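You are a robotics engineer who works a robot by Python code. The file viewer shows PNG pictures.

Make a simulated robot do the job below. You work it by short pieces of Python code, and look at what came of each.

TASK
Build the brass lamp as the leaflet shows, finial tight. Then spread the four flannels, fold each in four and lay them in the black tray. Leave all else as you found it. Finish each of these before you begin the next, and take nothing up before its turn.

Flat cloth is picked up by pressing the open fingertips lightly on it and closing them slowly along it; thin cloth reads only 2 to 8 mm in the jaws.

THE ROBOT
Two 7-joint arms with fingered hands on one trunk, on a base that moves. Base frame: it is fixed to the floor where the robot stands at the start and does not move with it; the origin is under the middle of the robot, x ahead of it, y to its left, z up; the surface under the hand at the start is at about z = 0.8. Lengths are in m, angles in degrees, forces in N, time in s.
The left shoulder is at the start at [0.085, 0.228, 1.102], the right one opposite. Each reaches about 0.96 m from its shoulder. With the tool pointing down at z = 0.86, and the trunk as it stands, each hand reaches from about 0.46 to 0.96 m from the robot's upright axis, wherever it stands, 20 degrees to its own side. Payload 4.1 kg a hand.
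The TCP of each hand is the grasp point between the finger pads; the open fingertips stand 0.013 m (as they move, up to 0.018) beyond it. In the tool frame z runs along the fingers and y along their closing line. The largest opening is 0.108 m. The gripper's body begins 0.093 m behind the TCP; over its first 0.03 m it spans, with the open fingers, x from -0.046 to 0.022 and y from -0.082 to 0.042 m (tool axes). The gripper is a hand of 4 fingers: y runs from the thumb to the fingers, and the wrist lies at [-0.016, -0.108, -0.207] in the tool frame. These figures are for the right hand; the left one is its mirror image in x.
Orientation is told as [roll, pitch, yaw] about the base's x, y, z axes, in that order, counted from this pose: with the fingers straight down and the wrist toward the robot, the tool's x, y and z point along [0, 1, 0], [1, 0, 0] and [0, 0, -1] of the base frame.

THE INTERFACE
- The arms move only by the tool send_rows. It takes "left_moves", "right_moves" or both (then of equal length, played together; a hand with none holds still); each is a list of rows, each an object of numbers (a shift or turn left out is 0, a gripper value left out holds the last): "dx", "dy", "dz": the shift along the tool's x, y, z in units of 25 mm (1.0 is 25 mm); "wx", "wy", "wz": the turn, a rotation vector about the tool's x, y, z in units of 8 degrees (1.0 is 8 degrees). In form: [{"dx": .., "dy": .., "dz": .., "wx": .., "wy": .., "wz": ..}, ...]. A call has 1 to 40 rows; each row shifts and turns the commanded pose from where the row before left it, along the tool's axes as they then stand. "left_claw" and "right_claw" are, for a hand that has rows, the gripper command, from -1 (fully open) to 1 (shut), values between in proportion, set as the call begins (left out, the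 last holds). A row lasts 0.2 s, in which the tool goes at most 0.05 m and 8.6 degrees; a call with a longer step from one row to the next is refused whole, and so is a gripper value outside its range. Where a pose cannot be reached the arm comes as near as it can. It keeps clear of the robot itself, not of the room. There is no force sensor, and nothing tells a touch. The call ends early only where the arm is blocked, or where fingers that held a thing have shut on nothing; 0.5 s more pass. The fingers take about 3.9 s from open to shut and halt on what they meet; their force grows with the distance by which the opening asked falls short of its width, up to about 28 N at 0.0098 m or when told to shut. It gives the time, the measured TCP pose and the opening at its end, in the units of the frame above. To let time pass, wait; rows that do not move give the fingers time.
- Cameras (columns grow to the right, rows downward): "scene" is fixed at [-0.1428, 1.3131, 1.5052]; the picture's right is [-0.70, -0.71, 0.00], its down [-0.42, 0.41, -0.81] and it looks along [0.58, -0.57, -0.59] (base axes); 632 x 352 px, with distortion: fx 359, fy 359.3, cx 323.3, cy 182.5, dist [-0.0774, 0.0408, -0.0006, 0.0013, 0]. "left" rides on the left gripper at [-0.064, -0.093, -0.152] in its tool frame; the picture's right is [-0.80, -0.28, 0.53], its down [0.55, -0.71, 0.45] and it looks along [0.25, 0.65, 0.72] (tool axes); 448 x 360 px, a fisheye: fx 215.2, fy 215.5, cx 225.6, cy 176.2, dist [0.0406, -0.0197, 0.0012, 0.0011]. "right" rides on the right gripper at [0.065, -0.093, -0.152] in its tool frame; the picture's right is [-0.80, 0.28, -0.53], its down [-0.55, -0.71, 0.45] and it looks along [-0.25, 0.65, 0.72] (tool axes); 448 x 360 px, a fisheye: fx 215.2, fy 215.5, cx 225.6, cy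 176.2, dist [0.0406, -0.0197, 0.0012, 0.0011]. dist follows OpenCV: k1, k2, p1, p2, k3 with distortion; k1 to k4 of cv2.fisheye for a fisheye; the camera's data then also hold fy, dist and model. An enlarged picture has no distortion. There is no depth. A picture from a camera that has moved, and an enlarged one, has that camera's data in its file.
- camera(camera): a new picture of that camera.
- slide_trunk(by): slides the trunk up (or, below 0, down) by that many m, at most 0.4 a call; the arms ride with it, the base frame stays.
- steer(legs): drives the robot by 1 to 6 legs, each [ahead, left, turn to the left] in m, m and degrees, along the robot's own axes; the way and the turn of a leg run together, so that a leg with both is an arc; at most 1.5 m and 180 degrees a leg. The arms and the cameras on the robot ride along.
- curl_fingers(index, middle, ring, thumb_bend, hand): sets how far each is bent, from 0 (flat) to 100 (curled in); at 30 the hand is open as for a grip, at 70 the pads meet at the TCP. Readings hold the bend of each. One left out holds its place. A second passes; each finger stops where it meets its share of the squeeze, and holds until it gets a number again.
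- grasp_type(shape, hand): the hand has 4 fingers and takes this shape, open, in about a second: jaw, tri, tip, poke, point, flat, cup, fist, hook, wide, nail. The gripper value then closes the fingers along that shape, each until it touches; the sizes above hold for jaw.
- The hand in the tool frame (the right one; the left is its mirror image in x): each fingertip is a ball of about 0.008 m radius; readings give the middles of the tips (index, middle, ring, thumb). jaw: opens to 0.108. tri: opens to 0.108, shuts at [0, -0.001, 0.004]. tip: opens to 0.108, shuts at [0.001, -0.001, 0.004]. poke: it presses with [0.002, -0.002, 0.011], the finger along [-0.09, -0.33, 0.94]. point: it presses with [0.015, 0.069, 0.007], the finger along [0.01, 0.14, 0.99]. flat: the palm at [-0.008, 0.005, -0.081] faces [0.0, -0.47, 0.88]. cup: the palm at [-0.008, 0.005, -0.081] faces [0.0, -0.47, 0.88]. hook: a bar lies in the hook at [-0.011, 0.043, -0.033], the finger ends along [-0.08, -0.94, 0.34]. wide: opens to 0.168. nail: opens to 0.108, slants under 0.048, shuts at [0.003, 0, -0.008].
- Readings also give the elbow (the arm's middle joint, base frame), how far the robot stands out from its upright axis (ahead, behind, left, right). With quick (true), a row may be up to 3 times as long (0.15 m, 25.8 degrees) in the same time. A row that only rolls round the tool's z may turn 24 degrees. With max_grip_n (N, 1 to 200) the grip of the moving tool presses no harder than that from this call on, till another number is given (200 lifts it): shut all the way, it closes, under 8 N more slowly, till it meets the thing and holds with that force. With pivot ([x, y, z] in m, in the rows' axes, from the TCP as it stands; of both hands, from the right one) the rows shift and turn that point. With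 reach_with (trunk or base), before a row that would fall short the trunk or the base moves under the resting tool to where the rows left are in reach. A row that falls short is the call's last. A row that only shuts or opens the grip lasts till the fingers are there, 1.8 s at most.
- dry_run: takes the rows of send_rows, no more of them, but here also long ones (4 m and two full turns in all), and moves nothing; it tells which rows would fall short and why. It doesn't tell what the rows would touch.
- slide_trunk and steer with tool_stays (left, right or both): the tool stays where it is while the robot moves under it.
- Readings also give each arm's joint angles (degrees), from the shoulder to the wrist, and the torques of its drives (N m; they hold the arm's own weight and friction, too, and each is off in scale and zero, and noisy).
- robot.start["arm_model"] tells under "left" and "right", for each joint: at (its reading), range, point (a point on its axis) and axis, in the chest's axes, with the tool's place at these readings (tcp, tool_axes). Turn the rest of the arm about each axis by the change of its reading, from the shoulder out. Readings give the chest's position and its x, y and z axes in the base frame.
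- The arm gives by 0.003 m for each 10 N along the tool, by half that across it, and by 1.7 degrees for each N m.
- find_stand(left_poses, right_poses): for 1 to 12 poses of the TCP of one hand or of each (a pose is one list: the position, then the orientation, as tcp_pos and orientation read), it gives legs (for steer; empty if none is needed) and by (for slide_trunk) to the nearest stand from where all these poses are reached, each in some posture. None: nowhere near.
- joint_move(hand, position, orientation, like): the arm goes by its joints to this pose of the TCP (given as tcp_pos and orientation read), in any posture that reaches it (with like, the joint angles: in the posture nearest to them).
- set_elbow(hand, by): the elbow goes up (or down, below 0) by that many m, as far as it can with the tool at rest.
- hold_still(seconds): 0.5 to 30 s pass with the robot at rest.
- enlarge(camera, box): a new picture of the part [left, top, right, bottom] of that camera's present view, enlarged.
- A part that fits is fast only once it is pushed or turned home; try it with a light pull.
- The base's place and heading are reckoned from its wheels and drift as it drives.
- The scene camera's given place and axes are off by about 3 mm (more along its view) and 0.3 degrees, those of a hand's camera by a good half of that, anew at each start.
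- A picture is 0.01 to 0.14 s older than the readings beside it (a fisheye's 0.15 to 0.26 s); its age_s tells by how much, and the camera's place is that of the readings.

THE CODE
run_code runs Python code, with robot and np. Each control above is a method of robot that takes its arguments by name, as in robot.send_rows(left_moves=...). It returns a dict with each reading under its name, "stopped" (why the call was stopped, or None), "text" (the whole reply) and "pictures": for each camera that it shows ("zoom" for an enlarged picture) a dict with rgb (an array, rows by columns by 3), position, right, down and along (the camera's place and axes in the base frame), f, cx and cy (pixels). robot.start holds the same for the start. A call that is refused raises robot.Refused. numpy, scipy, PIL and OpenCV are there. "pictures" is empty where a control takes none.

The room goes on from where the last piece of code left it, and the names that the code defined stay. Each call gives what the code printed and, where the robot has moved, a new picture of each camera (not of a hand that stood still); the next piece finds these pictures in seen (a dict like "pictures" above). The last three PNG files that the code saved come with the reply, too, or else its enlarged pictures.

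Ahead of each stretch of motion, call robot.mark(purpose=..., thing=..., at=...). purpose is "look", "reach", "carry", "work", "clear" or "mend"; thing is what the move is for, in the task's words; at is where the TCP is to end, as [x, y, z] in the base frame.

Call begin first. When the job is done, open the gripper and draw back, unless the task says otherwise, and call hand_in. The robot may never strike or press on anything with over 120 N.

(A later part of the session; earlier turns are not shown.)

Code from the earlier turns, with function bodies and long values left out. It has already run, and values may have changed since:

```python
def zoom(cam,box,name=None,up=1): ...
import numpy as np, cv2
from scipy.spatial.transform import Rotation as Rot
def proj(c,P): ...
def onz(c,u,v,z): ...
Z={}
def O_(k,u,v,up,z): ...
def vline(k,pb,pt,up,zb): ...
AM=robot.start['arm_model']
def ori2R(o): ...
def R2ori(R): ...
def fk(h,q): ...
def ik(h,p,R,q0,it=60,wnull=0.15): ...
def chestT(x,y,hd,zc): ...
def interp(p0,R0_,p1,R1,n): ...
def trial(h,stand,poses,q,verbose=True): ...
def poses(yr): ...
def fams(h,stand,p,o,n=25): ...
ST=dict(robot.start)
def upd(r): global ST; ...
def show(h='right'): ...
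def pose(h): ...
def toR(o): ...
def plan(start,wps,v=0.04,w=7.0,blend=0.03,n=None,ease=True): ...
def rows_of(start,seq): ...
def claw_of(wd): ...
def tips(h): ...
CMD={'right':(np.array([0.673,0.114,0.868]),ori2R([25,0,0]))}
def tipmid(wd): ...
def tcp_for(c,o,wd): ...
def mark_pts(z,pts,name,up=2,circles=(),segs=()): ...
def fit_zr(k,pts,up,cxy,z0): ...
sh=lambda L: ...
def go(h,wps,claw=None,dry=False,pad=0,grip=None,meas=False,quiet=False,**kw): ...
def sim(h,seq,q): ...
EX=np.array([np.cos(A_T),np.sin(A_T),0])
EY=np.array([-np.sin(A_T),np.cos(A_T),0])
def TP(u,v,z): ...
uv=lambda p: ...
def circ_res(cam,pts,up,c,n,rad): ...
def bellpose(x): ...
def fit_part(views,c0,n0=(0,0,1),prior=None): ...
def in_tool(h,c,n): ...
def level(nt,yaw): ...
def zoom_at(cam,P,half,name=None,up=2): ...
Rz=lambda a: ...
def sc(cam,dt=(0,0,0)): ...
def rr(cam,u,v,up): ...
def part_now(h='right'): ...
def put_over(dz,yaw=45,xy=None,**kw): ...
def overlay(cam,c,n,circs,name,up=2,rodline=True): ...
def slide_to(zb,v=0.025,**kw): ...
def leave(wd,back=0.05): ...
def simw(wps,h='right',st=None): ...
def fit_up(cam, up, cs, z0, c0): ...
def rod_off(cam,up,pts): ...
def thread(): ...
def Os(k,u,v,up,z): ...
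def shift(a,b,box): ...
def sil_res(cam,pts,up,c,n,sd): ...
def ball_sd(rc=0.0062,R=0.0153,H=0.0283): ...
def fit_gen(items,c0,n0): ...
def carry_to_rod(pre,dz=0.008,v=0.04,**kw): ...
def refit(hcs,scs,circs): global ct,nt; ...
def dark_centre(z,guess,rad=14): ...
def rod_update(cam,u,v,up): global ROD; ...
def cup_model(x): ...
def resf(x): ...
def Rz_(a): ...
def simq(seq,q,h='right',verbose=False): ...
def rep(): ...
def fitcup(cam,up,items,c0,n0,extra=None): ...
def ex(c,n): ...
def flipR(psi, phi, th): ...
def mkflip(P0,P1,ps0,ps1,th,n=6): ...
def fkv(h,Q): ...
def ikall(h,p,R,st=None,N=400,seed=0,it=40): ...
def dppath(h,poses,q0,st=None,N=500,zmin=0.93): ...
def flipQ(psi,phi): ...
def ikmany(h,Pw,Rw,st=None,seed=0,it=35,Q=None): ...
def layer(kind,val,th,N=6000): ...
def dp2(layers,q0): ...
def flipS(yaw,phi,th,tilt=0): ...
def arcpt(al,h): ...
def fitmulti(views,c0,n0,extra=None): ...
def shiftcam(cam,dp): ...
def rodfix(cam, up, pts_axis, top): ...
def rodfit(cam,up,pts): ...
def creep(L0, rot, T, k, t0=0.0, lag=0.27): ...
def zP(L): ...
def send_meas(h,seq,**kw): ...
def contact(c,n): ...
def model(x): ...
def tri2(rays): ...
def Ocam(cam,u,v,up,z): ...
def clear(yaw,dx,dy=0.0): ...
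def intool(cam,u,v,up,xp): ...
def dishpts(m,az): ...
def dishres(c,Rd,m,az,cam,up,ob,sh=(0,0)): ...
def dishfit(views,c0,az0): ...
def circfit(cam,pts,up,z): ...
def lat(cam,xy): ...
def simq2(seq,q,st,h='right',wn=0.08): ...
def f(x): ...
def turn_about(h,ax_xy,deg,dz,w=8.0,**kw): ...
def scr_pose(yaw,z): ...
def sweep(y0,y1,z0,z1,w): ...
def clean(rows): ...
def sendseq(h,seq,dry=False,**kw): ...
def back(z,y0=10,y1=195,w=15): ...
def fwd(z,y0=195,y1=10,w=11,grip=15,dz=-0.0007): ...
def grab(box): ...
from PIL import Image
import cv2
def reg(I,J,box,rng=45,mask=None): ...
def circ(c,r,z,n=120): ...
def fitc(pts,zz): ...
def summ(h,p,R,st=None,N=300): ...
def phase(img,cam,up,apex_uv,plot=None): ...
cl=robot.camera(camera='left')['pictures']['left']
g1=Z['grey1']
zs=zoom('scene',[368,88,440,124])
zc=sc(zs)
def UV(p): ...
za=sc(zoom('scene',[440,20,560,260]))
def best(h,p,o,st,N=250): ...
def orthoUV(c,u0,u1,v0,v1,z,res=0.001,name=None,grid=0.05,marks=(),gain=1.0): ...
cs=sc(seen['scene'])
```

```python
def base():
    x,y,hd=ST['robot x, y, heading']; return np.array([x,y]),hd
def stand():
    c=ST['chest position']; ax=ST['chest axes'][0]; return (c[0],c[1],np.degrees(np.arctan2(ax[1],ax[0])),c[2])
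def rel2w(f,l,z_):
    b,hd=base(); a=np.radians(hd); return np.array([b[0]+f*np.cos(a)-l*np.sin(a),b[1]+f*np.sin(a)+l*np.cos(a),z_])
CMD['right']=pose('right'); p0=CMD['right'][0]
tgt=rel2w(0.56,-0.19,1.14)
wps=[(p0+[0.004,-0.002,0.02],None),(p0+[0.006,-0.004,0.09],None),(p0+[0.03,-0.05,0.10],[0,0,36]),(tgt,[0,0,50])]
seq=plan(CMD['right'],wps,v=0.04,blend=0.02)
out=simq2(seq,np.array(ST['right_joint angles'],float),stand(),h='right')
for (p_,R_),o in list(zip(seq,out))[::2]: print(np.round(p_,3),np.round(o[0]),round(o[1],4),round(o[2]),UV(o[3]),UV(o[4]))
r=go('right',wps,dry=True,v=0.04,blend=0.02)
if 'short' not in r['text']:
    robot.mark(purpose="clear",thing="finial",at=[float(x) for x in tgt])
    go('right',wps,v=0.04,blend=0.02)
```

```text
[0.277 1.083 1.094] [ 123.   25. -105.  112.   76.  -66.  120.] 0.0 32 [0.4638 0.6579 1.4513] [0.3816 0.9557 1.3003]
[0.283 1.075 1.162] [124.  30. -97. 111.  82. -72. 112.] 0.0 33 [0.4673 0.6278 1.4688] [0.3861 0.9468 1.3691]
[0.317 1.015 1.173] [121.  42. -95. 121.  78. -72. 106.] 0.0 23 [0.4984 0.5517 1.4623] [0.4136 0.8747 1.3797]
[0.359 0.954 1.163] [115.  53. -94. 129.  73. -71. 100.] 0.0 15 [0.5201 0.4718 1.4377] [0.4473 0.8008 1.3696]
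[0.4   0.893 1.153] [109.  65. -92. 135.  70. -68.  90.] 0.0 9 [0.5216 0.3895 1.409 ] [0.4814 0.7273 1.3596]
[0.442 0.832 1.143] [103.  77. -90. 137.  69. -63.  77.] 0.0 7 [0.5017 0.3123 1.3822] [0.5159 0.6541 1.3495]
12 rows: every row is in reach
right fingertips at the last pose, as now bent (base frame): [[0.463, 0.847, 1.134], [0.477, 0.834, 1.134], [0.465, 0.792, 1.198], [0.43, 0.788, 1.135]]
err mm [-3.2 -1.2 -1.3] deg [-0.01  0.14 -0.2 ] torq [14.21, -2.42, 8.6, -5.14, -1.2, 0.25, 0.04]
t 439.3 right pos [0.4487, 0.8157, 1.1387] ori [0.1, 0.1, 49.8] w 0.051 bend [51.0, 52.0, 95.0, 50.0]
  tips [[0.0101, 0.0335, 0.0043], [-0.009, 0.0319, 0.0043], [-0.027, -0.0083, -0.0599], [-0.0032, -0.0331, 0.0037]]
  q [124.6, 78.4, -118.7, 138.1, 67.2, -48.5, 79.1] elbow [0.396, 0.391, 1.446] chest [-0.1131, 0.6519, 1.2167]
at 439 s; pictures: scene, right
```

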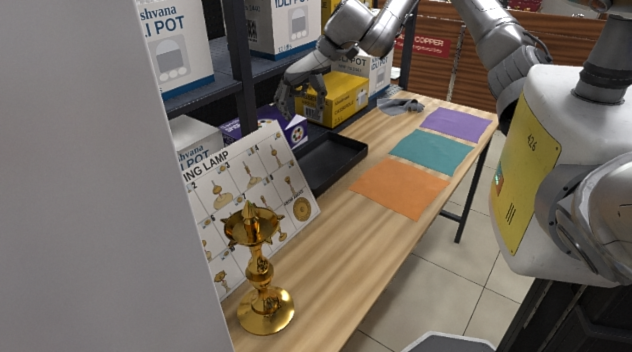

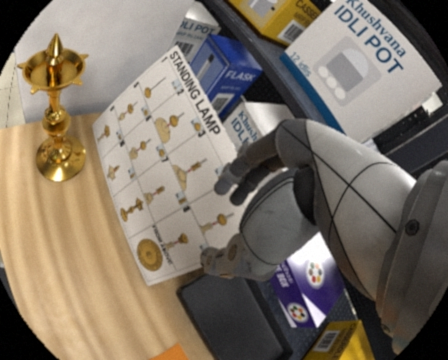

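```python
zoom('right',[5,20,115,190],'a',2)
zoom('right',[85,40,265,290],'b',3)
Z['fullR2']=seen['right']
orthoUV(sc(zoom('scene',[280,120,390,210])),0.5,0.9,0.2,0.75,0.835,0.0005,'c',0.05,gain=1.8)
```

```text
at 439 s; pictures: a.png, b.png, c.png
```

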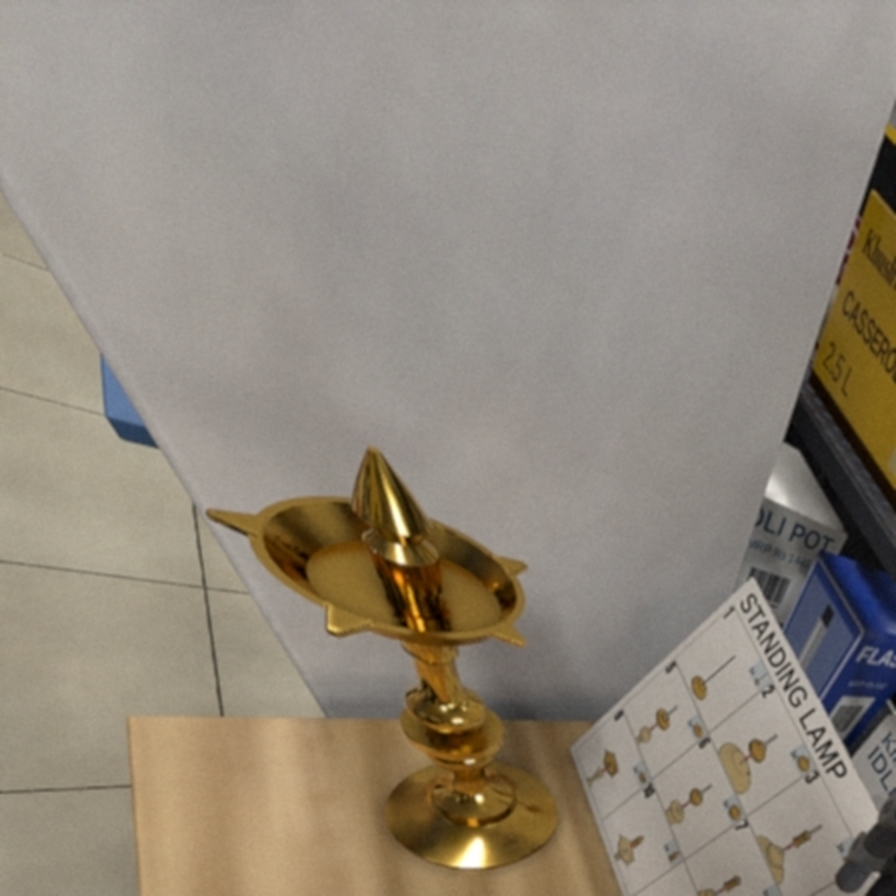

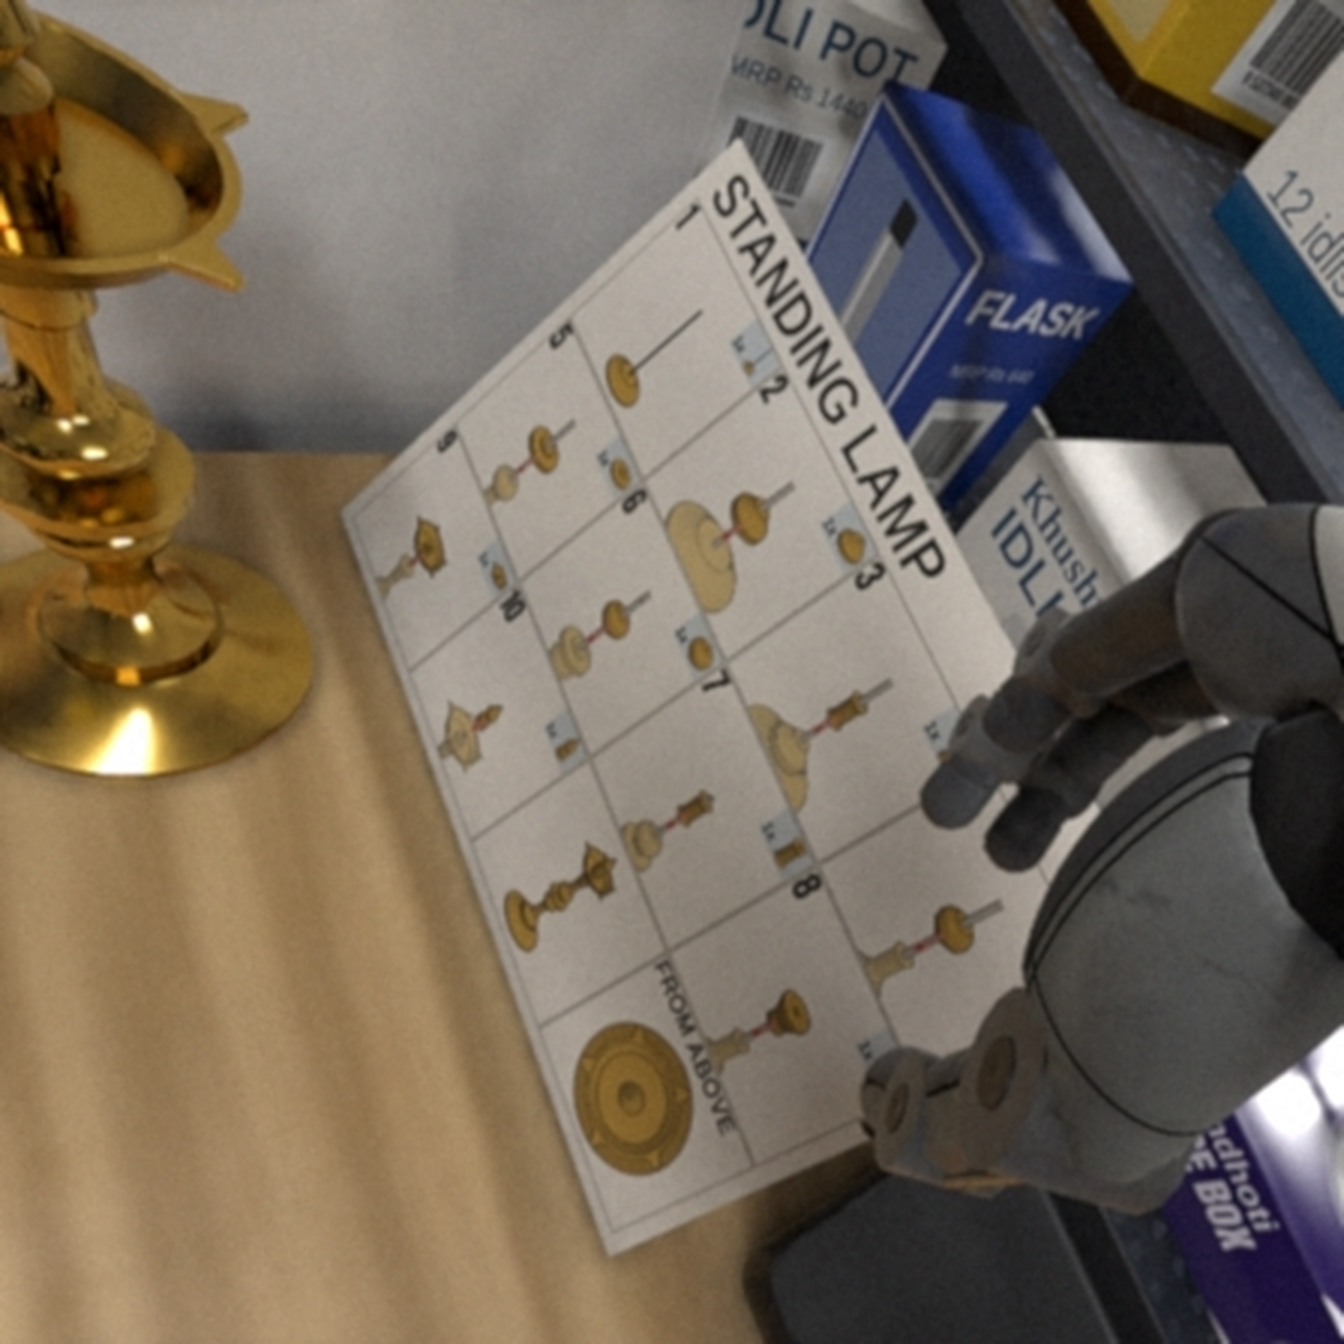

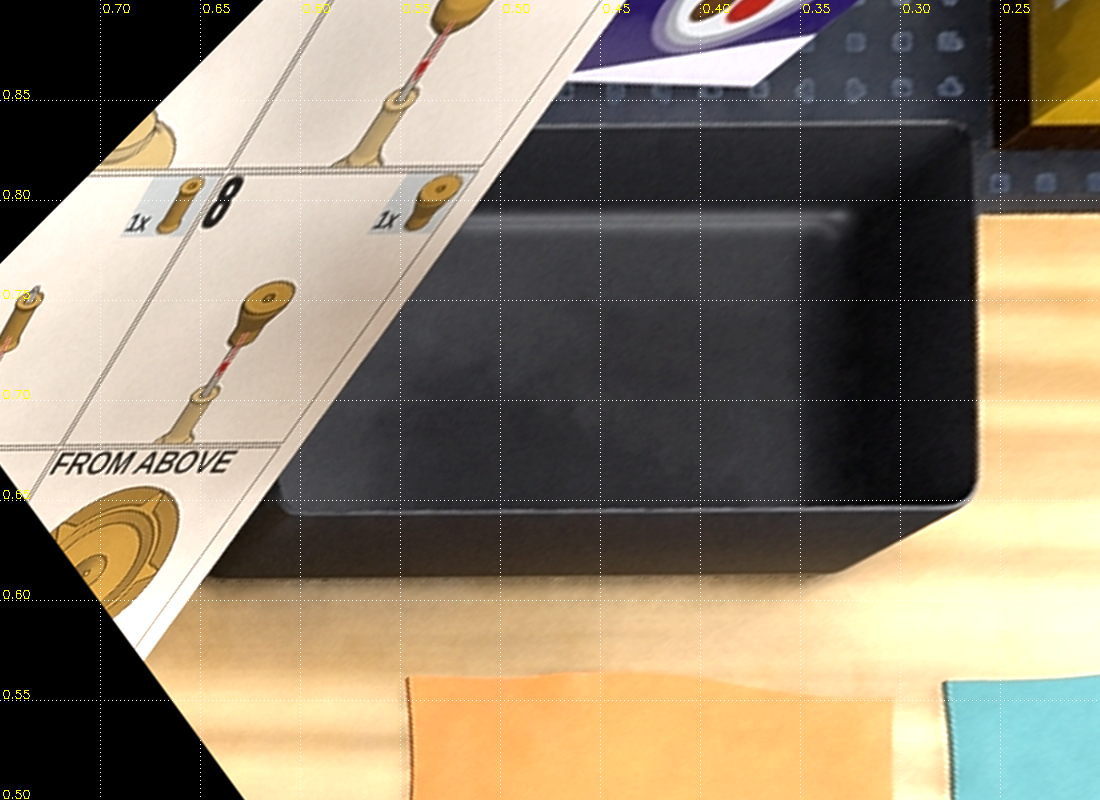

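```python
HD=10.9
def leg_to(u,v,hd=HD):
    b,h0=base(); d=(u*EX+v*EY)[:2]-b; a=np.radians(h0); d=np.array([[np.cos(a),np.sin(a)],[-np.sin(a),np.cos(a)]])@d
    th=np.radians(hd-h0)
    if abs(th)>1e-3: d=np.linalg.solve(np.array([[np.sin(th),-(1-np.cos(th))],[1-np.cos(th),np.sin(th)]])/th,d)
    return [float(d[0]),float(d[1]),float(hd-h0)]
def resync():
    for h in ('left','right'): CMD[h]=pose(h)
def showuv():
    b,hd=base(); print('t',ST['time'],'base',UV(b),hd,'chest z',ST['chest position'][2])
    for h in ('left','right'):
        o=np.array(ST[h+'_orientation']); o[2]-=HD
        print(' ',h,UV(pose(h)[0]),np.round(o,1),'w',ST[h+'_width'],'q',np.round(ST[h+'_joint angles']).astype(int),'el',UV(ST[h+'_elbow']).round(2))
lg=leg_to(-0.02,0.0); print(lg)
robot.mark(purpose="reach",thing="grey flannel",at=[float(x) for x in TP(0.54,-0.19,1.14)])
upd(robot.steer(legs=[lg])); resync(); showuv()
```

```text
[-0.16964765165898305, -0.6431518189438377, -24.4]
t 443.2 base [-0.0198 -0.0183] 10.8 chest z 1.2167
  left [0.0829 0.6362 1.0654] [-0.2  0.2  0. ] w 0.1076 q [ 136   75   94  102 -105  -84 -147] el [0.19 0.5  1.47]
  right [ 0.5368 -0.2059  1.138 ] [-0.1  0.2 14.3] w 0.051 q [ 124   78 -119  138   67  -49   79] el [ 0.25 -0.52  1.45]
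at 443 s; pictures: scene, right, left
```

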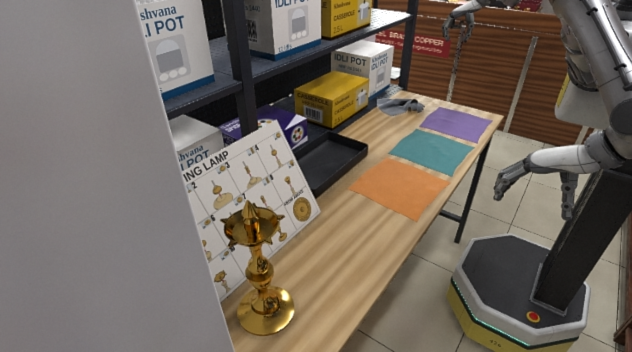

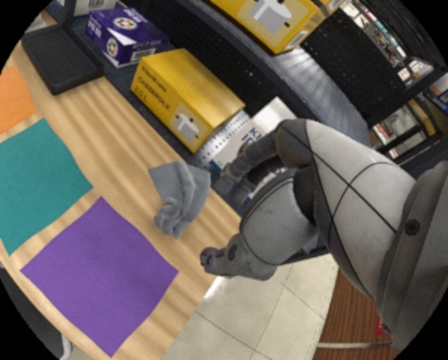

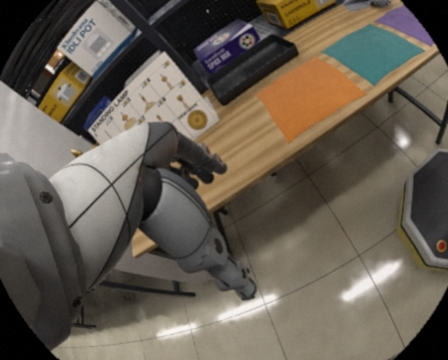

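```python
Z['fullR3']=seen['right']; Z['fullL3']=seen['left']
Z['grey2']=zoom('right',[135,150,235,245],'a',2.5)
orthoUV(Z['grey2'],0.58,0.92,-0.32,0.05,0.805,0.0004,'b',0.05,gain=1.3)
orthoUV(Z['fullR3'],0.2,0.9,-0.45,0.7,0.802,0.001,'c',0.05)
print(UV(Z['grey2']['position']))
```

```text
[ 0.4317 -0.1658  1.2903]
at 443 s; pictures: a.png, b.png, c.png
```

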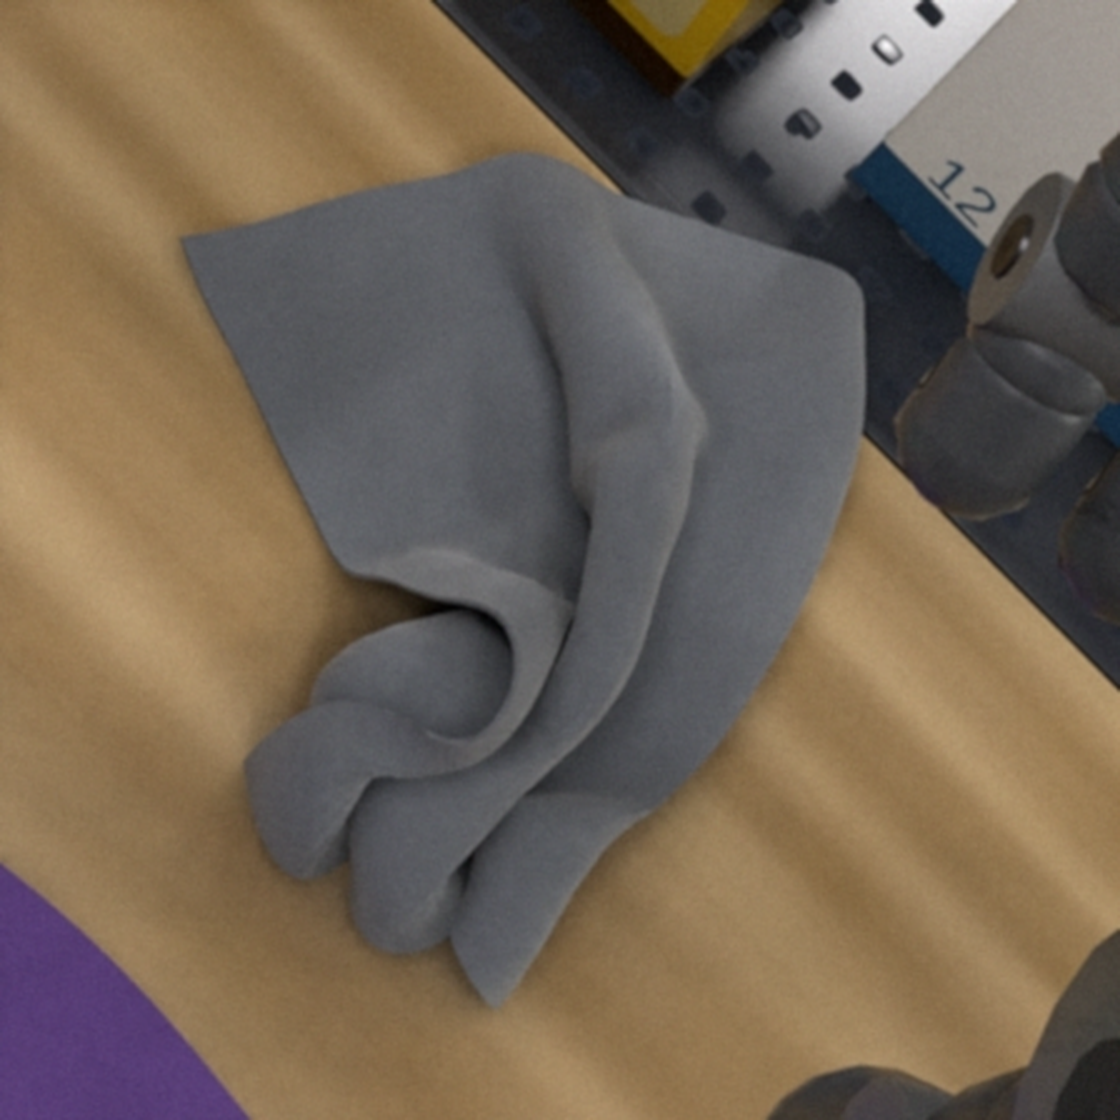

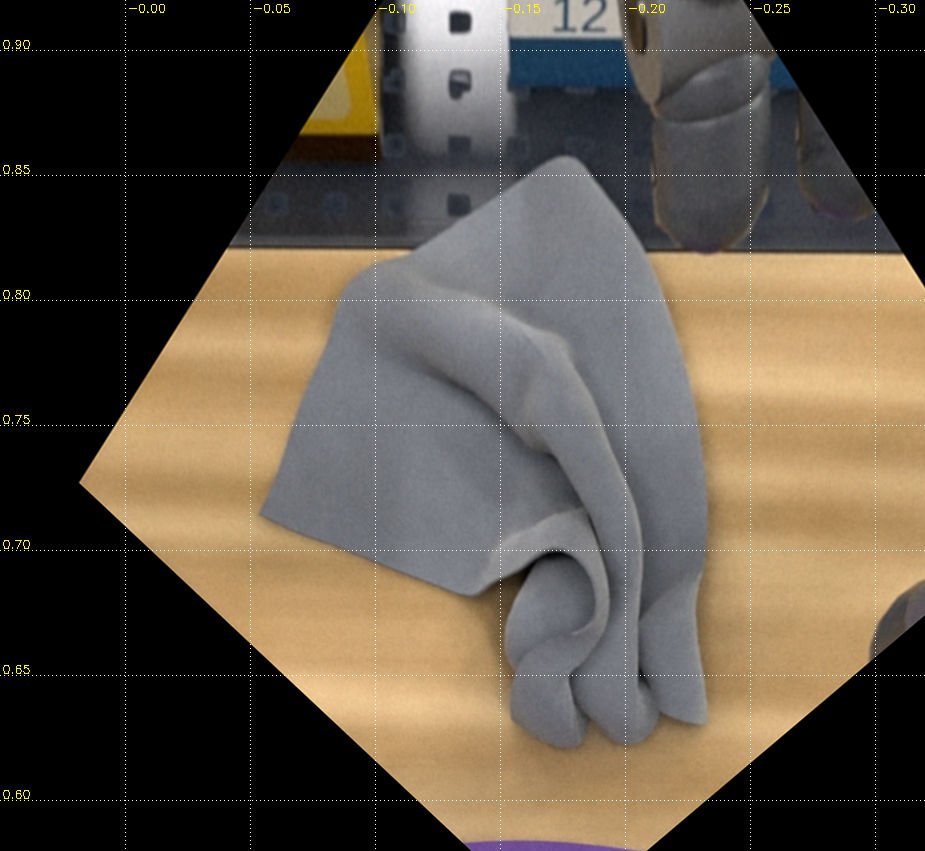

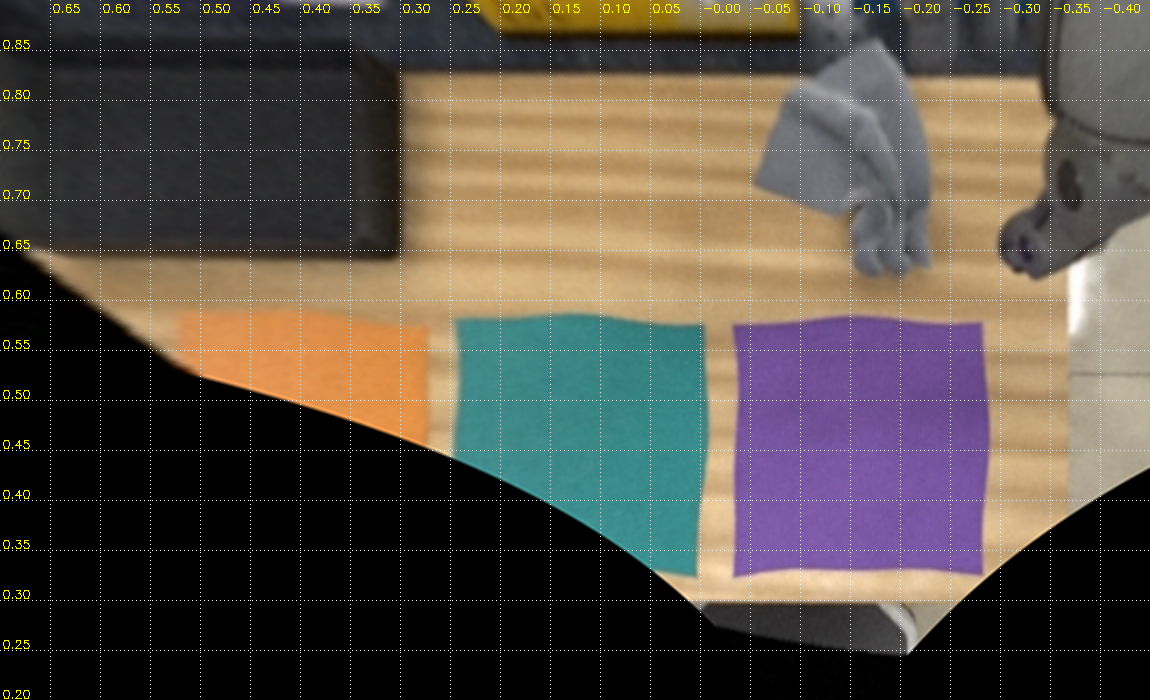

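```python
def O(r=0,p=0,y=0): return ori2R([r,p,y+HD])
def dirs(y): a=np.radians(y); return np.array([np.cos(a),np.sin(a)]),np.array([-np.sin(a),np.cos(a)])
Auv=np.array([0.715,-0.054]); fy_,fx_=dirs(-21)
cA=Auv+0.036*fy_-0.022*fx_; print(cA)
pre=TP(cA[0]-0.04,cA[1]+0.05,0.97); Rpre=O(0,0,-21)
st=stand(); c_,Rc_=chestT(*st)
Q,P,mg=ikall('left',pre,Rpre,st,500)
q0=np.array(ST['left_joint angles'],float)
def jpath(h,q0,q1,n=12):
    o=[]
    for s in np.linspace(0,1,n+1):
        x,Rx,P_,A_=fk(h,q0+(q1-q0)*s); o.append((Rc_@x+c_,Rc_@P_[3]+c_,Rc_@P_[5]+c_))
    return o
sel=[i for i in np.argsort(-mg) if Q[i,5]<0]
seenq=[]
for i in sel:
    if mg[i]<15 or any(np.abs(Q[i]-s).max()<15 for s in seenq): continue
    seenq.append(Q[i]); o=jpath('left',q0,Q[i])
    print(Q[i].round(),round(mg[i]),'el',UV(P[i,3]).round(2),'min tcp z',round(min(a[0][2] for a in o),2),'min el z',round(min(a[1][2] for a in o),2))
for a in jpath('left',q0,seenq[0]): print(UV(a[0]).round(2),UV(a[1]).round(2),UV(a[2]).round(2))
```

```text
[ 0.7407 -0.0874]
[ 76.  33. -75.  94.  49. -65.  63.] 50 el [0.44 0.32 1.18] min tcp z 0.97 min el z 1.18
[ 86.  36. -91.  95.  54. -55.  72.] 49 el [0.45 0.31 1.24] min tcp z 0.97 min el z 1.24
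[  97.   36. -106.   96.   56.  -44.   81.] 41 el [0.44 0.29 1.3 ] min tcp z 0.97 min el z 1.3
[ 66.  28. -60.  93.  42. -75.  54.] 40 el [0.43 0.3  1.11] min tcp z 0.97 min el z 1.11
[ 57.  18. -44.  91.  32. -85.  41.] 30 el [0.4  0.26 1.04] min tcp z 0.97 min el z 1.04
[ 107.   32. -122.   95.   57.  -32.   92.] 25 el [0.44 0.25 1.36] min tcp z 0.97 min el z 1.36
[ 51.   5. -28.  88.  18. -91.  27.] 24 el [0.38 0.19 1.  ] min tcp z 0.97 min el z 1.0
[0.08 0.63 1.07] [0.19 0.5  1.48] [-0.03  0.65  1.28]
[0.02 0.69 1.14] [0.21 0.49 1.48] [-0.06  0.63  1.36]
[-0.03  0.74  1.26] [0.24 0.47 1.48] [-0.07  0.6   1.44]
[-0.04  0.76  1.4 ] [0.27 0.46 1.47] [-0.04  0.56  1.53]
[-0.01  0.74  1.57] [0.3  0.44 1.46] [0.   0.51 1.61]
[0.09 0.68 1.71] [0.33 0.42 1.45] [0.08 0.45 1.67]
[0.24 0.57 1.81] [0.35 0.4  1.42] [0.17 0.38 1.7 ]
[0.41 0.44 1.84] [0.38 0.39 1.39] [0.27 0.31 1.7 ]
[0.58 0.29 1.77] [0.4  0.37 1.36] [0.38 0.23 1.66]
[0.71 0.16 1.62] [0.42 0.36 1.32] [0.48 0.16 1.58]
[0.78 0.05 1.41] [0.44 0.34 1.27] [0.56 0.09 1.47]
[ 0.77 -0.01  1.18] [0.44 0.33 1.22] [0.6  0.04 1.33]
[ 0.7  -0.04  0.97] [0.44 0.32 1.18] [0.61 0.02 1.18]
at 443 s; pictures: none, as the robot has not moved
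```

```python
from scipy.optimize import minimize
rg=np.array(AM['left']['range'])
pre=TP(0.62,0.02,1.02); Rpre=O(0,0,-21)
Q,P,mg=ikall('left',pre,Rpre,st,500)
cands=[]
for i in np.argsort(-mg):
    if Q[i,5]<0 and mg[i]>22 and not any(np.abs(Q[i]-s).max()<12 for s in cands): cands.append(Q[i])
ss=np.linspace(0,1,11)[:,None]
def seg(qa,qb):
    x,Rx,P_,A_=fkv('left',qa+(qb-qa)*ss); x=x@Rc_.T+c_; P_=P_@Rc_.T+c_
    d=x[-1]-x[0]; t=np.clip((x-x[0])@d/(d@d+1e-9),0,1); dev=np.linalg.norm(x-x[0]-t[:,None]*d,axis=1).max()
    L=np.linalg.norm(np.diff(x,axis=0),axis=1).sum(); Rr=Rot.from_matrix(Rx); ang=(Rr[1:]*Rr[:-1].inv()).magnitude().sum()
    return L,dev,ang,min(x[0,2],x[-1,2])-x[:,2].min(),x,P_
def cost(qm,q1):
    c=0
    for a,b in((q0,qm),(qm,q1)):
        L,dev,ang,sink,x,P_=seg(a,b); c+=L+0.1*ang+200*max(0,dev-0.13)**2+400*max(0,sink-0.025)**2+200*max(0,1.0-x[:,2].min())**2+0.002*np.abs(b-a).max()+200*max(0,(x@EX).max()-0.66)**2
    return c
res=[]
for q1 in cands:
    for k in range(2):
        x0=(q0+q1)/2+np.random.default_rng(k).normal(0,20,7)*k
        r=minimize(lambda y:cost(y*50,q1),np.clip(x0,rg[:,0]+10,rg[:,1]-10)/50,method='L-BFGS-B',bounds=[((a+8)/50,(b-8)/50) for a,b in rg],options={'maxiter':50})
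        res.append((r.fun,r.x*50,q1))
res.sort(key=lambda t:t[0])
for f,qm,q1 in res[:5]: print(round(f,2),qm.round(),q1.round())
f,qm,q1=res[0]
for a,b in((q0,qm),(qm,q1)):
    L,dev,ang,sink,x,P_=seg(a,b); print('L',round(L,2),'dev',round(dev,2),'ang',round(np.degrees(ang)),'sink',round(sink,3))
    for i in range(0,11,2): print('  ',UV(x[i]).round(2),UV(P_[i,3]).round(2),UV(P_[i,5]).round(2))
xm,Rm,_,_=fk('left',qm); pm=Rc_@xm+c_; om=R2ori(Rc_@Rm); print(UV(pm),om)
```

```text
3.49 [ 136.   -5.   83.  101.  -53. -107.    4.] [ 61.  38. -53. 116.  44. -87.  58.]
3.52 [ 139.    2.   89.  100.  -44. -107.  -47.] [ 61.  38. -53. 116.  44. -87.  58.]
4.68 [ 139.    9.   88.   81.  -43. -107.  -30.] [ 70.  44. -66. 117.  49. -78.  66.]
5.94 [  97.    4.    4.  133.  -47. -107.   22.] [ 70.  44. -66. 117.  49. -78.  66.]
6.05 [ 143.   -3.   74.   74.  -67. -107.   48.] [ 81.  49. -80. 118.  51. -68.  74.]
L 0.88 dev 0.17 ang 91 sink 0.0
   [0.08 0.63 1.07] [0.19 0.5  1.48] [-0.03  0.65  1.28]
   [0.19 0.65 1.18] [0.25 0.42 1.52] [0.05 0.64 1.37]
   [0.31 0.62 1.29] [0.3  0.33 1.54] [0.14 0.61 1.45]
   [0.43 0.54 1.4 ] [0.32 0.22 1.54] [0.22 0.54 1.52]
   [0.51 0.4  1.49] [0.33 0.12 1.52] [0.29 0.45 1.57]
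   [0.55 0.23 1.55] [0.32 0.02 1.47] [0.35 0.33 1.6 ]
L 1.06 dev 0.16 ang 150 sink 0.0
   [0.55 0.23 1.55] [0.32 0.02 1.47] [0.35 0.33 1.6 ]
   [0.54 0.32 1.64] [0.38 0.09 1.43] [0.3  0.35 1.62]
   [0.53 0.28 1.7 ] [0.43 0.16 1.37] [0.3  0.3  1.64]
   [0.59 0.14 1.64] [0.45 0.23 1.28] [0.36 0.2  1.61]
   [0.67 0.02 1.39] [0.45 0.3  1.2 ] [0.47 0.1  1.47]
   [0.62 0.02 1.02] [0.4  0.37 1.11] [0.52 0.07 1.23]
[0.5546 0.2325 1.5465] [-65.4696  -9.3358  44.0641]
at 443 s; pictures: none, as the robot has not moved
```

```python
robot.mark(purpose="reach",thing="grey flannel",at=[float(x) for x in pre])
try:
    r=upd(robot.joint_move(hand='left',position=[float(x) for x in pre],orientation=[0,0,-21+HD],like=[70,44,-66,117,49,-78,66])); print(r['text'][:600]); resync(); showuv()
except robot.Refused as e: print('refused',e)
```

```text
refused it found no way there; nothing moved
at 443 s; pictures: scene
```

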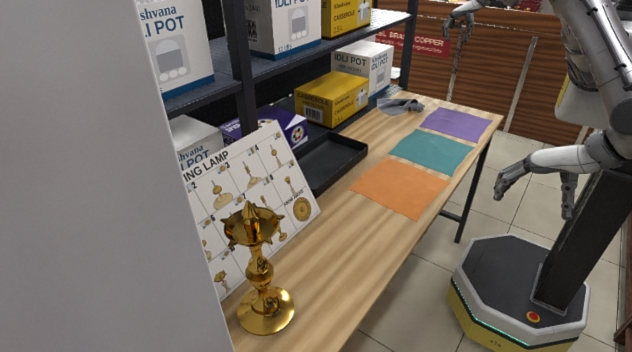

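```python
import time
ss=np.linspace(0,1,9)[:,None]
def costs(QM,q1,verbose=False):
    qs=[q0]+list(QM)+[q1]; n=len(ss)
    Qa=np.vstack([a+(b-a)*ss for a,b in zip(qs[:-1],qs[1:])])
    x,Rx,P_,A_=fkv('left',Qa); x=x@Rc_.T+c_; P_=P_@Rc_.T+c_
    c=0
    for k in range(len(qs)-1):
        xx=x[k*n:(k+1)*n]; RR=Rx[k*n:(k+1)*n]
        d=xx[-1]-xx[0]; t=np.clip((xx-xx[0])@d/(d@d+1e-9),0,1); dev=np.linalg.norm(xx-xx[0]-t[:,None]*d,axis=1)
        L=np.linalg.norm(np.diff(xx,axis=0),axis=1).sum(); ang=np.arccos(np.clip((np.einsum('nij,nij->n',RR[1:],RR[:-1])-1)/2,-1,1)).sum()
        sink=min(xx[0,2],xx[-1,2])-xx[:,2]
        c+=L+0.08*ang+30*(np.maximum(0,dev-0.13)**2).sum()+100*(np.maximum(0,sink-0.02)**2).sum()+0.002*np.linalg.norm(qs[k+1]-qs[k])
        if verbose:
            print('seg L',round(L,2),'dev',round(dev.max(),2),'ang',round(np.degrees(ang)),'sink',round(sink.max(),3),qs[k+1].round())
            for i in range(k*n,(k+1)*n,2): print('   ',UV(x[i]).round(2),UV(P_[i,3]).round(2),UV(P_[i,5]).round(2))
    u=x@EX; v=x@EY
    c+=50*(np.maximum(0,u-0.68)**2).sum()+50*(np.maximum(0,0.99-x[:,2])**2).sum()+50*(np.maximum(0,-0.25-u)**2).sum()+50*(np.maximum(0,0.97-P_[:,3,2])**2).sum()
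    c+=50*(np.maximum(0,0.3-np.linalg.norm(x-TP(0.48,1.0,1.05),axis=1))**2).sum()+50*(np.maximum(0,0.27-np.linalg.norm(x-TP(0.70,0.7,1.0),axis=1))**2).sum()+50*(np.maximum(0,-0.0-v)**2).sum()
    return c
t0=time.time(); res=[]
q1=np.array([70,44,-66,117,49,-78,66.]); q1=cands[int(np.argmin([np.abs(c-q1).sum() for c in cands]))]
rng=np.random.default_rng(1)
for k in range(8):
    nm=1+k%2; x0=np.array([q0+(q1-q0)*(j+1)/(nm+1) for j in range(nm)]); x0[:,3]=[20,25,50,60,15,15,35,35][k]; x0[:,5]*=rng.uniform(0,1); x0+=rng.normal(0,12,x0.shape)
    r=minimize(lambda y:costs(y.reshape(-1,7)*50,q1),np.clip(x0,rg[:,0]+10,rg[:,1]-10).ravel()/50,method='L-BFGS-B',bounds=[((a+10)/50,(b-10)/50) for a,b in rg]*nm,options={'maxiter':80})
    res.append((r.fun,r.x.reshape(-1,7)*50)); print(k,round(r.fun,2),res[-1][1].round().tolist(),round(time.time()-t0))
res.sort(key=lambda t:t[0]); costs(res[0][1],q1,True)
```

```text
0 3.68 [[137.0, 5.0, 73.0, 74.0, -62.0, -105.0, 11.0]] 0
1 2.26 [[67.0, 12.0, 62.0, 134.0, -38.0, -105.0, -68.0], [33.0, 30.0, -5.0, 133.0, 4.0, -105.0, 12.0]] 1
2 3.68 [[137.0, 5.0, 73.0, 74.0, -62.0, -105.0, 11.0]] 1
3 2.26 [[67.0, 12.0, 62.0, 134.0, -38.0, -105.0, -68.0], [33.0, 30.0, -5.0, 133.0, 4.0, -105.0, 12.0]] 2
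4 3.68 [[137.0, 5.0, 73.0, 74.0, -62.0, -105.0, 11.0]] 2
5 2.26 [[67.0, 12.0, 62.0, 134.0, -38.0, -105.0, -68.0], [33.0, 30.0, -5.0, 133.0, 4.0, -105.0, 12.0]] 3
6 3.68 [[137.0, 5.0, 73.0, 74.0, -62.0, -105.0, 11.0]] 3
7 2.26 [[67.0, 12.0, 62.0, 134.0, -38.0, -105.0, -68.0], [33.0, 30.0, -5.0, 133.0, 4.0, -105.0, 12.0]] 4
seg L 0.42 dev 0.12 ang 72 sink 0.0 [  67.   12.   62.  134.  -38. -105.  -68.]
    [0.08 0.63 1.07] [0.19 0.5  1.48] [-0.03  0.65  1.28]
    [0.1  0.66 1.15] [0.3  0.44 1.46] [0.02 0.6  1.37]
    [0.17 0.67 1.21] [0.39 0.38 1.37] [0.11 0.55 1.4 ]
    [0.27 0.65 1.22] [0.44 0.32 1.24] [0.2  0.5  1.38]
    [0.38 0.59 1.17] [0.43 0.25 1.1 ] [0.26 0.45 1.31]
seg L 0.46 dev 0.13 ang 54 sink 0.0 [  33.   30.   -5.  133.    4. -105.   12.]
    [0.38 0.59 1.17] [0.43 0.25 1.1 ] [0.26 0.45 1.31]
    [0.43 0.58 1.24] [0.41 0.29 1.06] [0.28 0.43 1.34]
    [0.5  0.52 1.27] [0.38 0.33 1.03] [0.32 0.39 1.35]
    [0.57 0.43 1.24] [0.34 0.36 0.99] [0.37 0.34 1.33]
    [0.6  0.34 1.13] [0.3  0.39 0.97] [0.41 0.29 1.27]
seg L 0.39 dev 0.07 ang 51 sink 0.0 [ 70.  44. -66. 117.  49. -78.  66.]
    [0.6  0.34 1.13] [0.3  0.39 0.97] [0.41 0.29 1.27]
    [0.64 0.21 1.14] [0.34 0.39 1.01] [0.45 0.21 1.28]
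    [0.64 0.1  1.12] [0.37 0.39 1.06] [0.48 0.15 1.28]
    [0.63 0.04 1.07] [0.4  0.39 1.12] [0.5  0.1  1.26]
    [0.62 0.02 1.02] [0.41 0.39 1.17] [0.52 0.07 1.23]
at 443 s; pictures: none, as the robot has not moved
```

```python
best3=res[0][1]
r=minimize(lambda y:costs(y.reshape(-1,7)*50,q1),best3.mean(0)/50,method='L-BFGS-B',bounds=[((a+10)/50,(b-10)/50) for a,b in rg],options={'maxiter':15})
print(round(r.fun,2)); costs(r.x.reshape(-1,7)*50,q1,True)
def jm(h,q):
    c_,Rc_=chestT(*stand()); x,Rx,_,_=fk(h,q); p=Rc_@x+c_; o=R2ori(Rc_@Rx)
    r=upd(robot.joint_move(hand=h,position=[float(a) for a in p],orientation=[float(a) for a in o],like=[float(a) for a in q])); resync(); showuv(); return r
robot.mark(purpose="reach",thing="grey flannel",at=[float(x) for x in pre])
try:
    jm('left',best3[0])
    if np.abs(np.array(ST['left_joint angles'])-best3[0]).max()<20:
        jm('left',best3[1])
        if np.abs(np.array(ST['left_joint angles'])-best3[1]).max()<20: jm('left',q1)
except robot.Refused as e: print('refused',e)
```

```text
2.98
seg L 0.47 dev 0.16 ang 151 sink 0.0 [ -18.   43.   90.  134.   55. -105.   17.]
    [0.08 0.63 1.07] [0.19 0.5  1.48] [-0.03  0.65  1.28]
    [0.05 0.73 1.11] [0.29 0.51 1.36] [-0.02  0.61  1.31]
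    [0.04 0.81 1.2 ] [0.3  0.53 1.18] [-0.    0.61  1.31]
    [0.11 0.81 1.25] [0.17 0.53 1.02] [0.   0.61 1.31]
    [0.14 0.72 1.15] [-0.05  0.5   0.97] [-0.    0.61  1.3 ]
seg L 0.98 dev 0.19 ang 94 sink 0.0 [ 70.  44. -66. 117.  49. -78.  66.]
    [0.14 0.72 1.15] [-0.05  0.5   0.97] [-0.    0.61  1.3 ]
    [0.43 0.59 1.11] [0.1  0.5  0.96] [0.24 0.59 1.26]
    [0.6  0.35 1.12] [0.24 0.48 0.99] [0.44 0.43 1.27]
    [0.64 0.12 1.1 ] [0.35 0.44 1.07] [0.52 0.22 1.28]
    [0.62 0.02 1.02] [0.41 0.39 1.17] [0.52 0.07 1.23]
t 446.5 base [-0.0198 -0.0184] 10.8 chest z 1.2171
  left [0.3786 0.5901 1.1653] [ 23.3 -21.6  28.9] w 0.1076 q [ 81  10  74 134 -44 -96 -83] el [0.45 0.21 1.18]
  right [ 0.5363 -0.2088  1.1379] [ 0.1  0.2 14.3] w 0.051 q [ 125   78 -119  138   67  -49   80] el [ 0.25 -0.52  1.45]
refused it found no way there; nothing moved
at 446 s; pictures: scene, left
```

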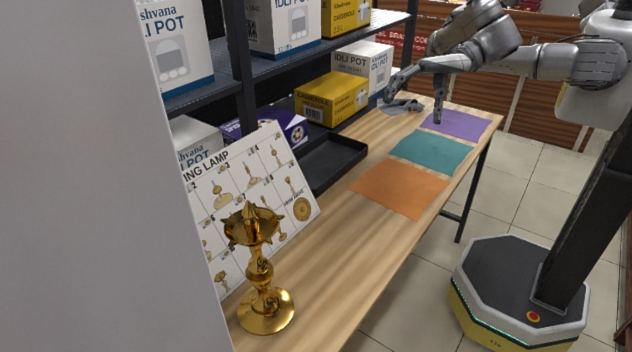

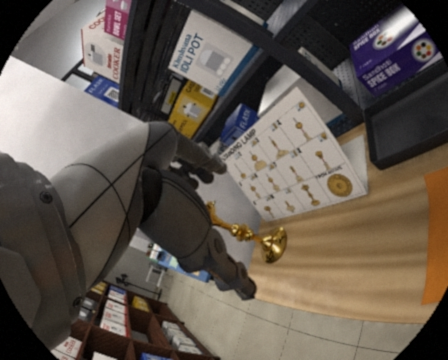

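```python
q0=np.array(ST['left_joint angles'],float); st=stand(); c_,Rc_=chestT(*st)
bl=[[a+10,b-10] for a,b in rg]; bl[5]=[-88,88]; bl[3]=[15,122]; bl[1]=[5,130]
x0=np.array([[33,30,-5,115,4,-85,12.]])
r=minimize(lambda y:costs(y.reshape(-1,7)*50,q1),x0.ravel()/50,method='L-BFGS-B',bounds=[(a/50,b/50) for a,b in bl],options={'maxiter':80})
qm=r.x*50; costs([qm],q1,True)
def fkw(h,q):
    c_,Rc_=chestT(*stand()); x,Rx,_,_=fk(h,q); return Rc_@x+c_,Rc_@Rx
pm,Rm=fkw('left',qm); print(UV(pm),R2ori(Rm))
for w_ in ([(pm,Rm),(pre,Rpre)],[(TP(0.6,0.42,1.15),O(0,-45,15)),(TP(0.66,0.15,1.08),O(0,-30,-10)),(pre,Rpre)],[(pre,Rpre)]):
    seq=plan(CMD['left'],w_,v=0.045,blend=0.08)
    out=simq2(seq,q0,st,h='left'); print([ (round(o[2]),round(o[3][2],2)) for o in out[::2]],out[-1][0].round(),max(o[1] for o in out))
    go('left',w_,dry=True,v=0.045,blend=0.08)
```

```text
seg L 0.41 dev 0.14 ang 66 sink 0.0 [ 30.  32.  26. 122.  24. -88.  -1.]
    [0.38 0.59 1.17] [0.45 0.21 1.19] [0.26 0.45 1.31]
    [0.41 0.64 1.24] [0.44 0.27 1.12] [0.27 0.47 1.33]
    [0.48 0.63 1.28] [0.4  0.32 1.05] [0.3  0.48 1.33]
    [0.56 0.58 1.26] [0.34 0.37 1.  ] [0.35 0.48 1.32]
    [0.61 0.5  1.16] [0.27 0.42 0.97] [0.41 0.48 1.27]
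seg L 0.6 dev 0.13 ang 59 sink 0.0 [ 70.  44. -66. 117.  49. -78.  66.]
    [0.61 0.5  1.16] [0.27 0.42 0.97] [0.41 0.48 1.27]
    [0.68 0.31 1.19] [0.32 0.41 1.01] [0.48 0.35 1.31]
    [0.68 0.14 1.18] [0.37 0.4  1.06] [0.52 0.23 1.32]
    [0.65 0.04 1.11] [0.39 0.39 1.12] [0.52 0.13 1.29]
    [0.62 0.02 1.02] [0.41 0.39 1.17] [0.53 0.07 1.23]
[0.6112 0.5018 1.161 ] [  9.9732 -34.0177  12.2504]
[(12, np.float64(1.2)), (17, np.float64(1.23)), (21, np.float64(1.25)), (22, np.float64(1.26)), (12, np.float64(1.26)), (2, np.float64(1.26)), (1, np.float64(1.34)), (1, np.float64(1.38)), (1, np.float64(1.38))] [137. -22. 146.  98. -67. -56. -69.] 0.11750954968230369
18 rows: every row is in reach
left fingertips at the last pose, as now bent (base frame): [[0.663, 0.117, 1.015], [0.668, 0.136, 1.016], [0.671, 0.153, 1.02], [0.546, 0.154, 1.017]]
[(11, np.float64(1.2)), (9, np.float64(1.22)), (10, np.float64(1.23)), (9, np.float64(1.23)), (2, np.float64(1.23)), (1, np.float64(1.3)), (1, np.float64(1.35)), (1, np.float64(1.37)), (1, np.float64(1.38)), (1, np.float64(1.38))] [137. -22. 146.  98. -67. -56. -69.] 0.11750955308839622
19 rows: every row is in reach
left fingertips at the last pose, as now bent (base frame): [[0.664, 0.117, 1.015], [0.668, 0.136, 1.015], [0.671, 0.153, 1.019], [0.546, 0.154, 1.017]]
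[(10, np.float64(1.2)), (8, np.float64(1.21)), (6, np.float64(1.22)), (1, np.float64(1.25)), (1, np.float64(1.38)), (1, np.float64(1.4)), (1, np.float64(1.4)), (1, np.float64(1.39))] [137. -22. 146.  98. -67. -56. -69.] 0.11750955000529212
16 rows: left hand would fall short: row 7, 8, 9, 10, 11, 12, 13, 14, 15 (row 7: the arm would meet the robot's body; short by 0.011 m and 1.0 degrees; another posture of the arm reaches the last pose; with reach_with the robot looks for a place from which the rows are in reach)
left fingertips at the last pose, as now bent (base frame): [[0.663, 0.117, 1.016], [0.668, 0.136, 1.016], [0.671, 0.154, 1.02], [0.546, 0.155, 1.017]]
at 446 s; pictures: scene
```

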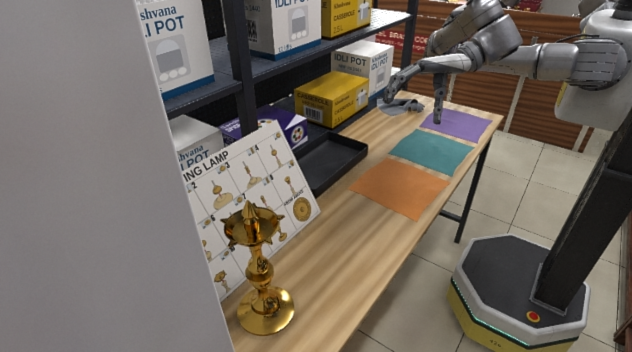

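```python
robot.mark(purpose="reach",thing="grey flannel",at=[float(x) for x in pre])
go('left',[(TP(0.6,0.42,1.15),O(0,-45,15)),(TP(0.66,0.15,1.08),O(0,-30,-10)),(pre,Rpre)],claw=claw_of(0.042),grip=200,v=0.045,blend=0.08)
showuv()
```

```text
err mm [-0.  -0.2 -1.4] deg [ 0.49 -0.09 -0.1 ] torq [19.73, 3.63, 5.87, 5.68, -0.81, 0.92, -0.01]
t 451.9 left pos [0.605, 0.1367, 1.0186] ori [0.5, 0.0, -10.2] w 0.0436 bend [54.0, 55.0, 55.0, 53.0]
  tips [[-0.0077, 0.0287, 0.0043], [0.0098, 0.0289, 0.0037], [0.0272, 0.0286, 0.0], [0.002, -0.0292, 0.0026]]
  q [46.9, 12.9, -28.0, 113.0, 23.6, -107.5, 32.1] elbow [0.311, 0.314, 0.981] chest [-0.0108, -0.0199, 1.2163]
t 451.9 base [-0.0198 -0.0184] 10.8 chest z 1.2163
  left [0.6199 0.0198 1.0186] [  0.5   0.  -21.1] w 0.0436 q [  47   13  -28  113   24 -108   32] el [0.36 0.25 0.98]
  right [ 0.5363 -0.2098  1.1377] [ 0.1  0.1 14.3] w 0.051 q [ 125   79 -119  138   67  -49   79] el [ 0.25 -0.52  1.45]
at 452 s; pictures: scene, left
```

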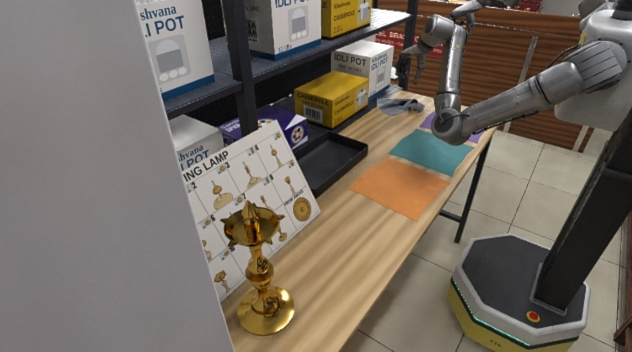

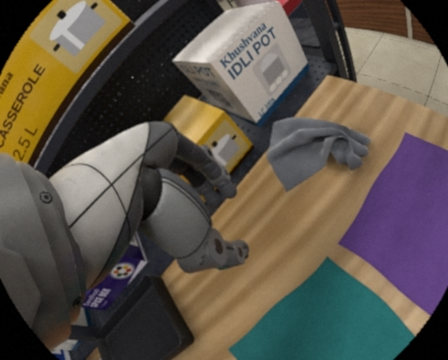

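```python
robot.mark(purpose="reach",thing="grey flannel",at=[float(x) for x in pre])
upd(robot.set_elbow(hand='left',by=0.18)); showuv()
Z['grey3']=zoom('left',[262,105,378,200],'a',2.5)
zl=zoom('left',[300,222,370,285],'b',2)
zr=zoom('right',[70,165,130,220],'c',2)
```

```text
t 453.4 base [-0.0199 -0.0184] 10.8 chest z 1.216
  left [0.6201 0.0203 1.0186] [  0.2   0.1 -21. ] w 0.0436 q [ 68  43 -62 118  48 -81  65] el [0.41 0.39 1.16]
  right [ 0.5362 -0.2093  1.1377] [ 0.1  0.2 14.3] w 0.051 q [ 125   79 -119  138   67  -49   79] el [ 0.25 -0.52  1.45]
at 453 s; pictures: scene, a.png, b.png, c.png
```

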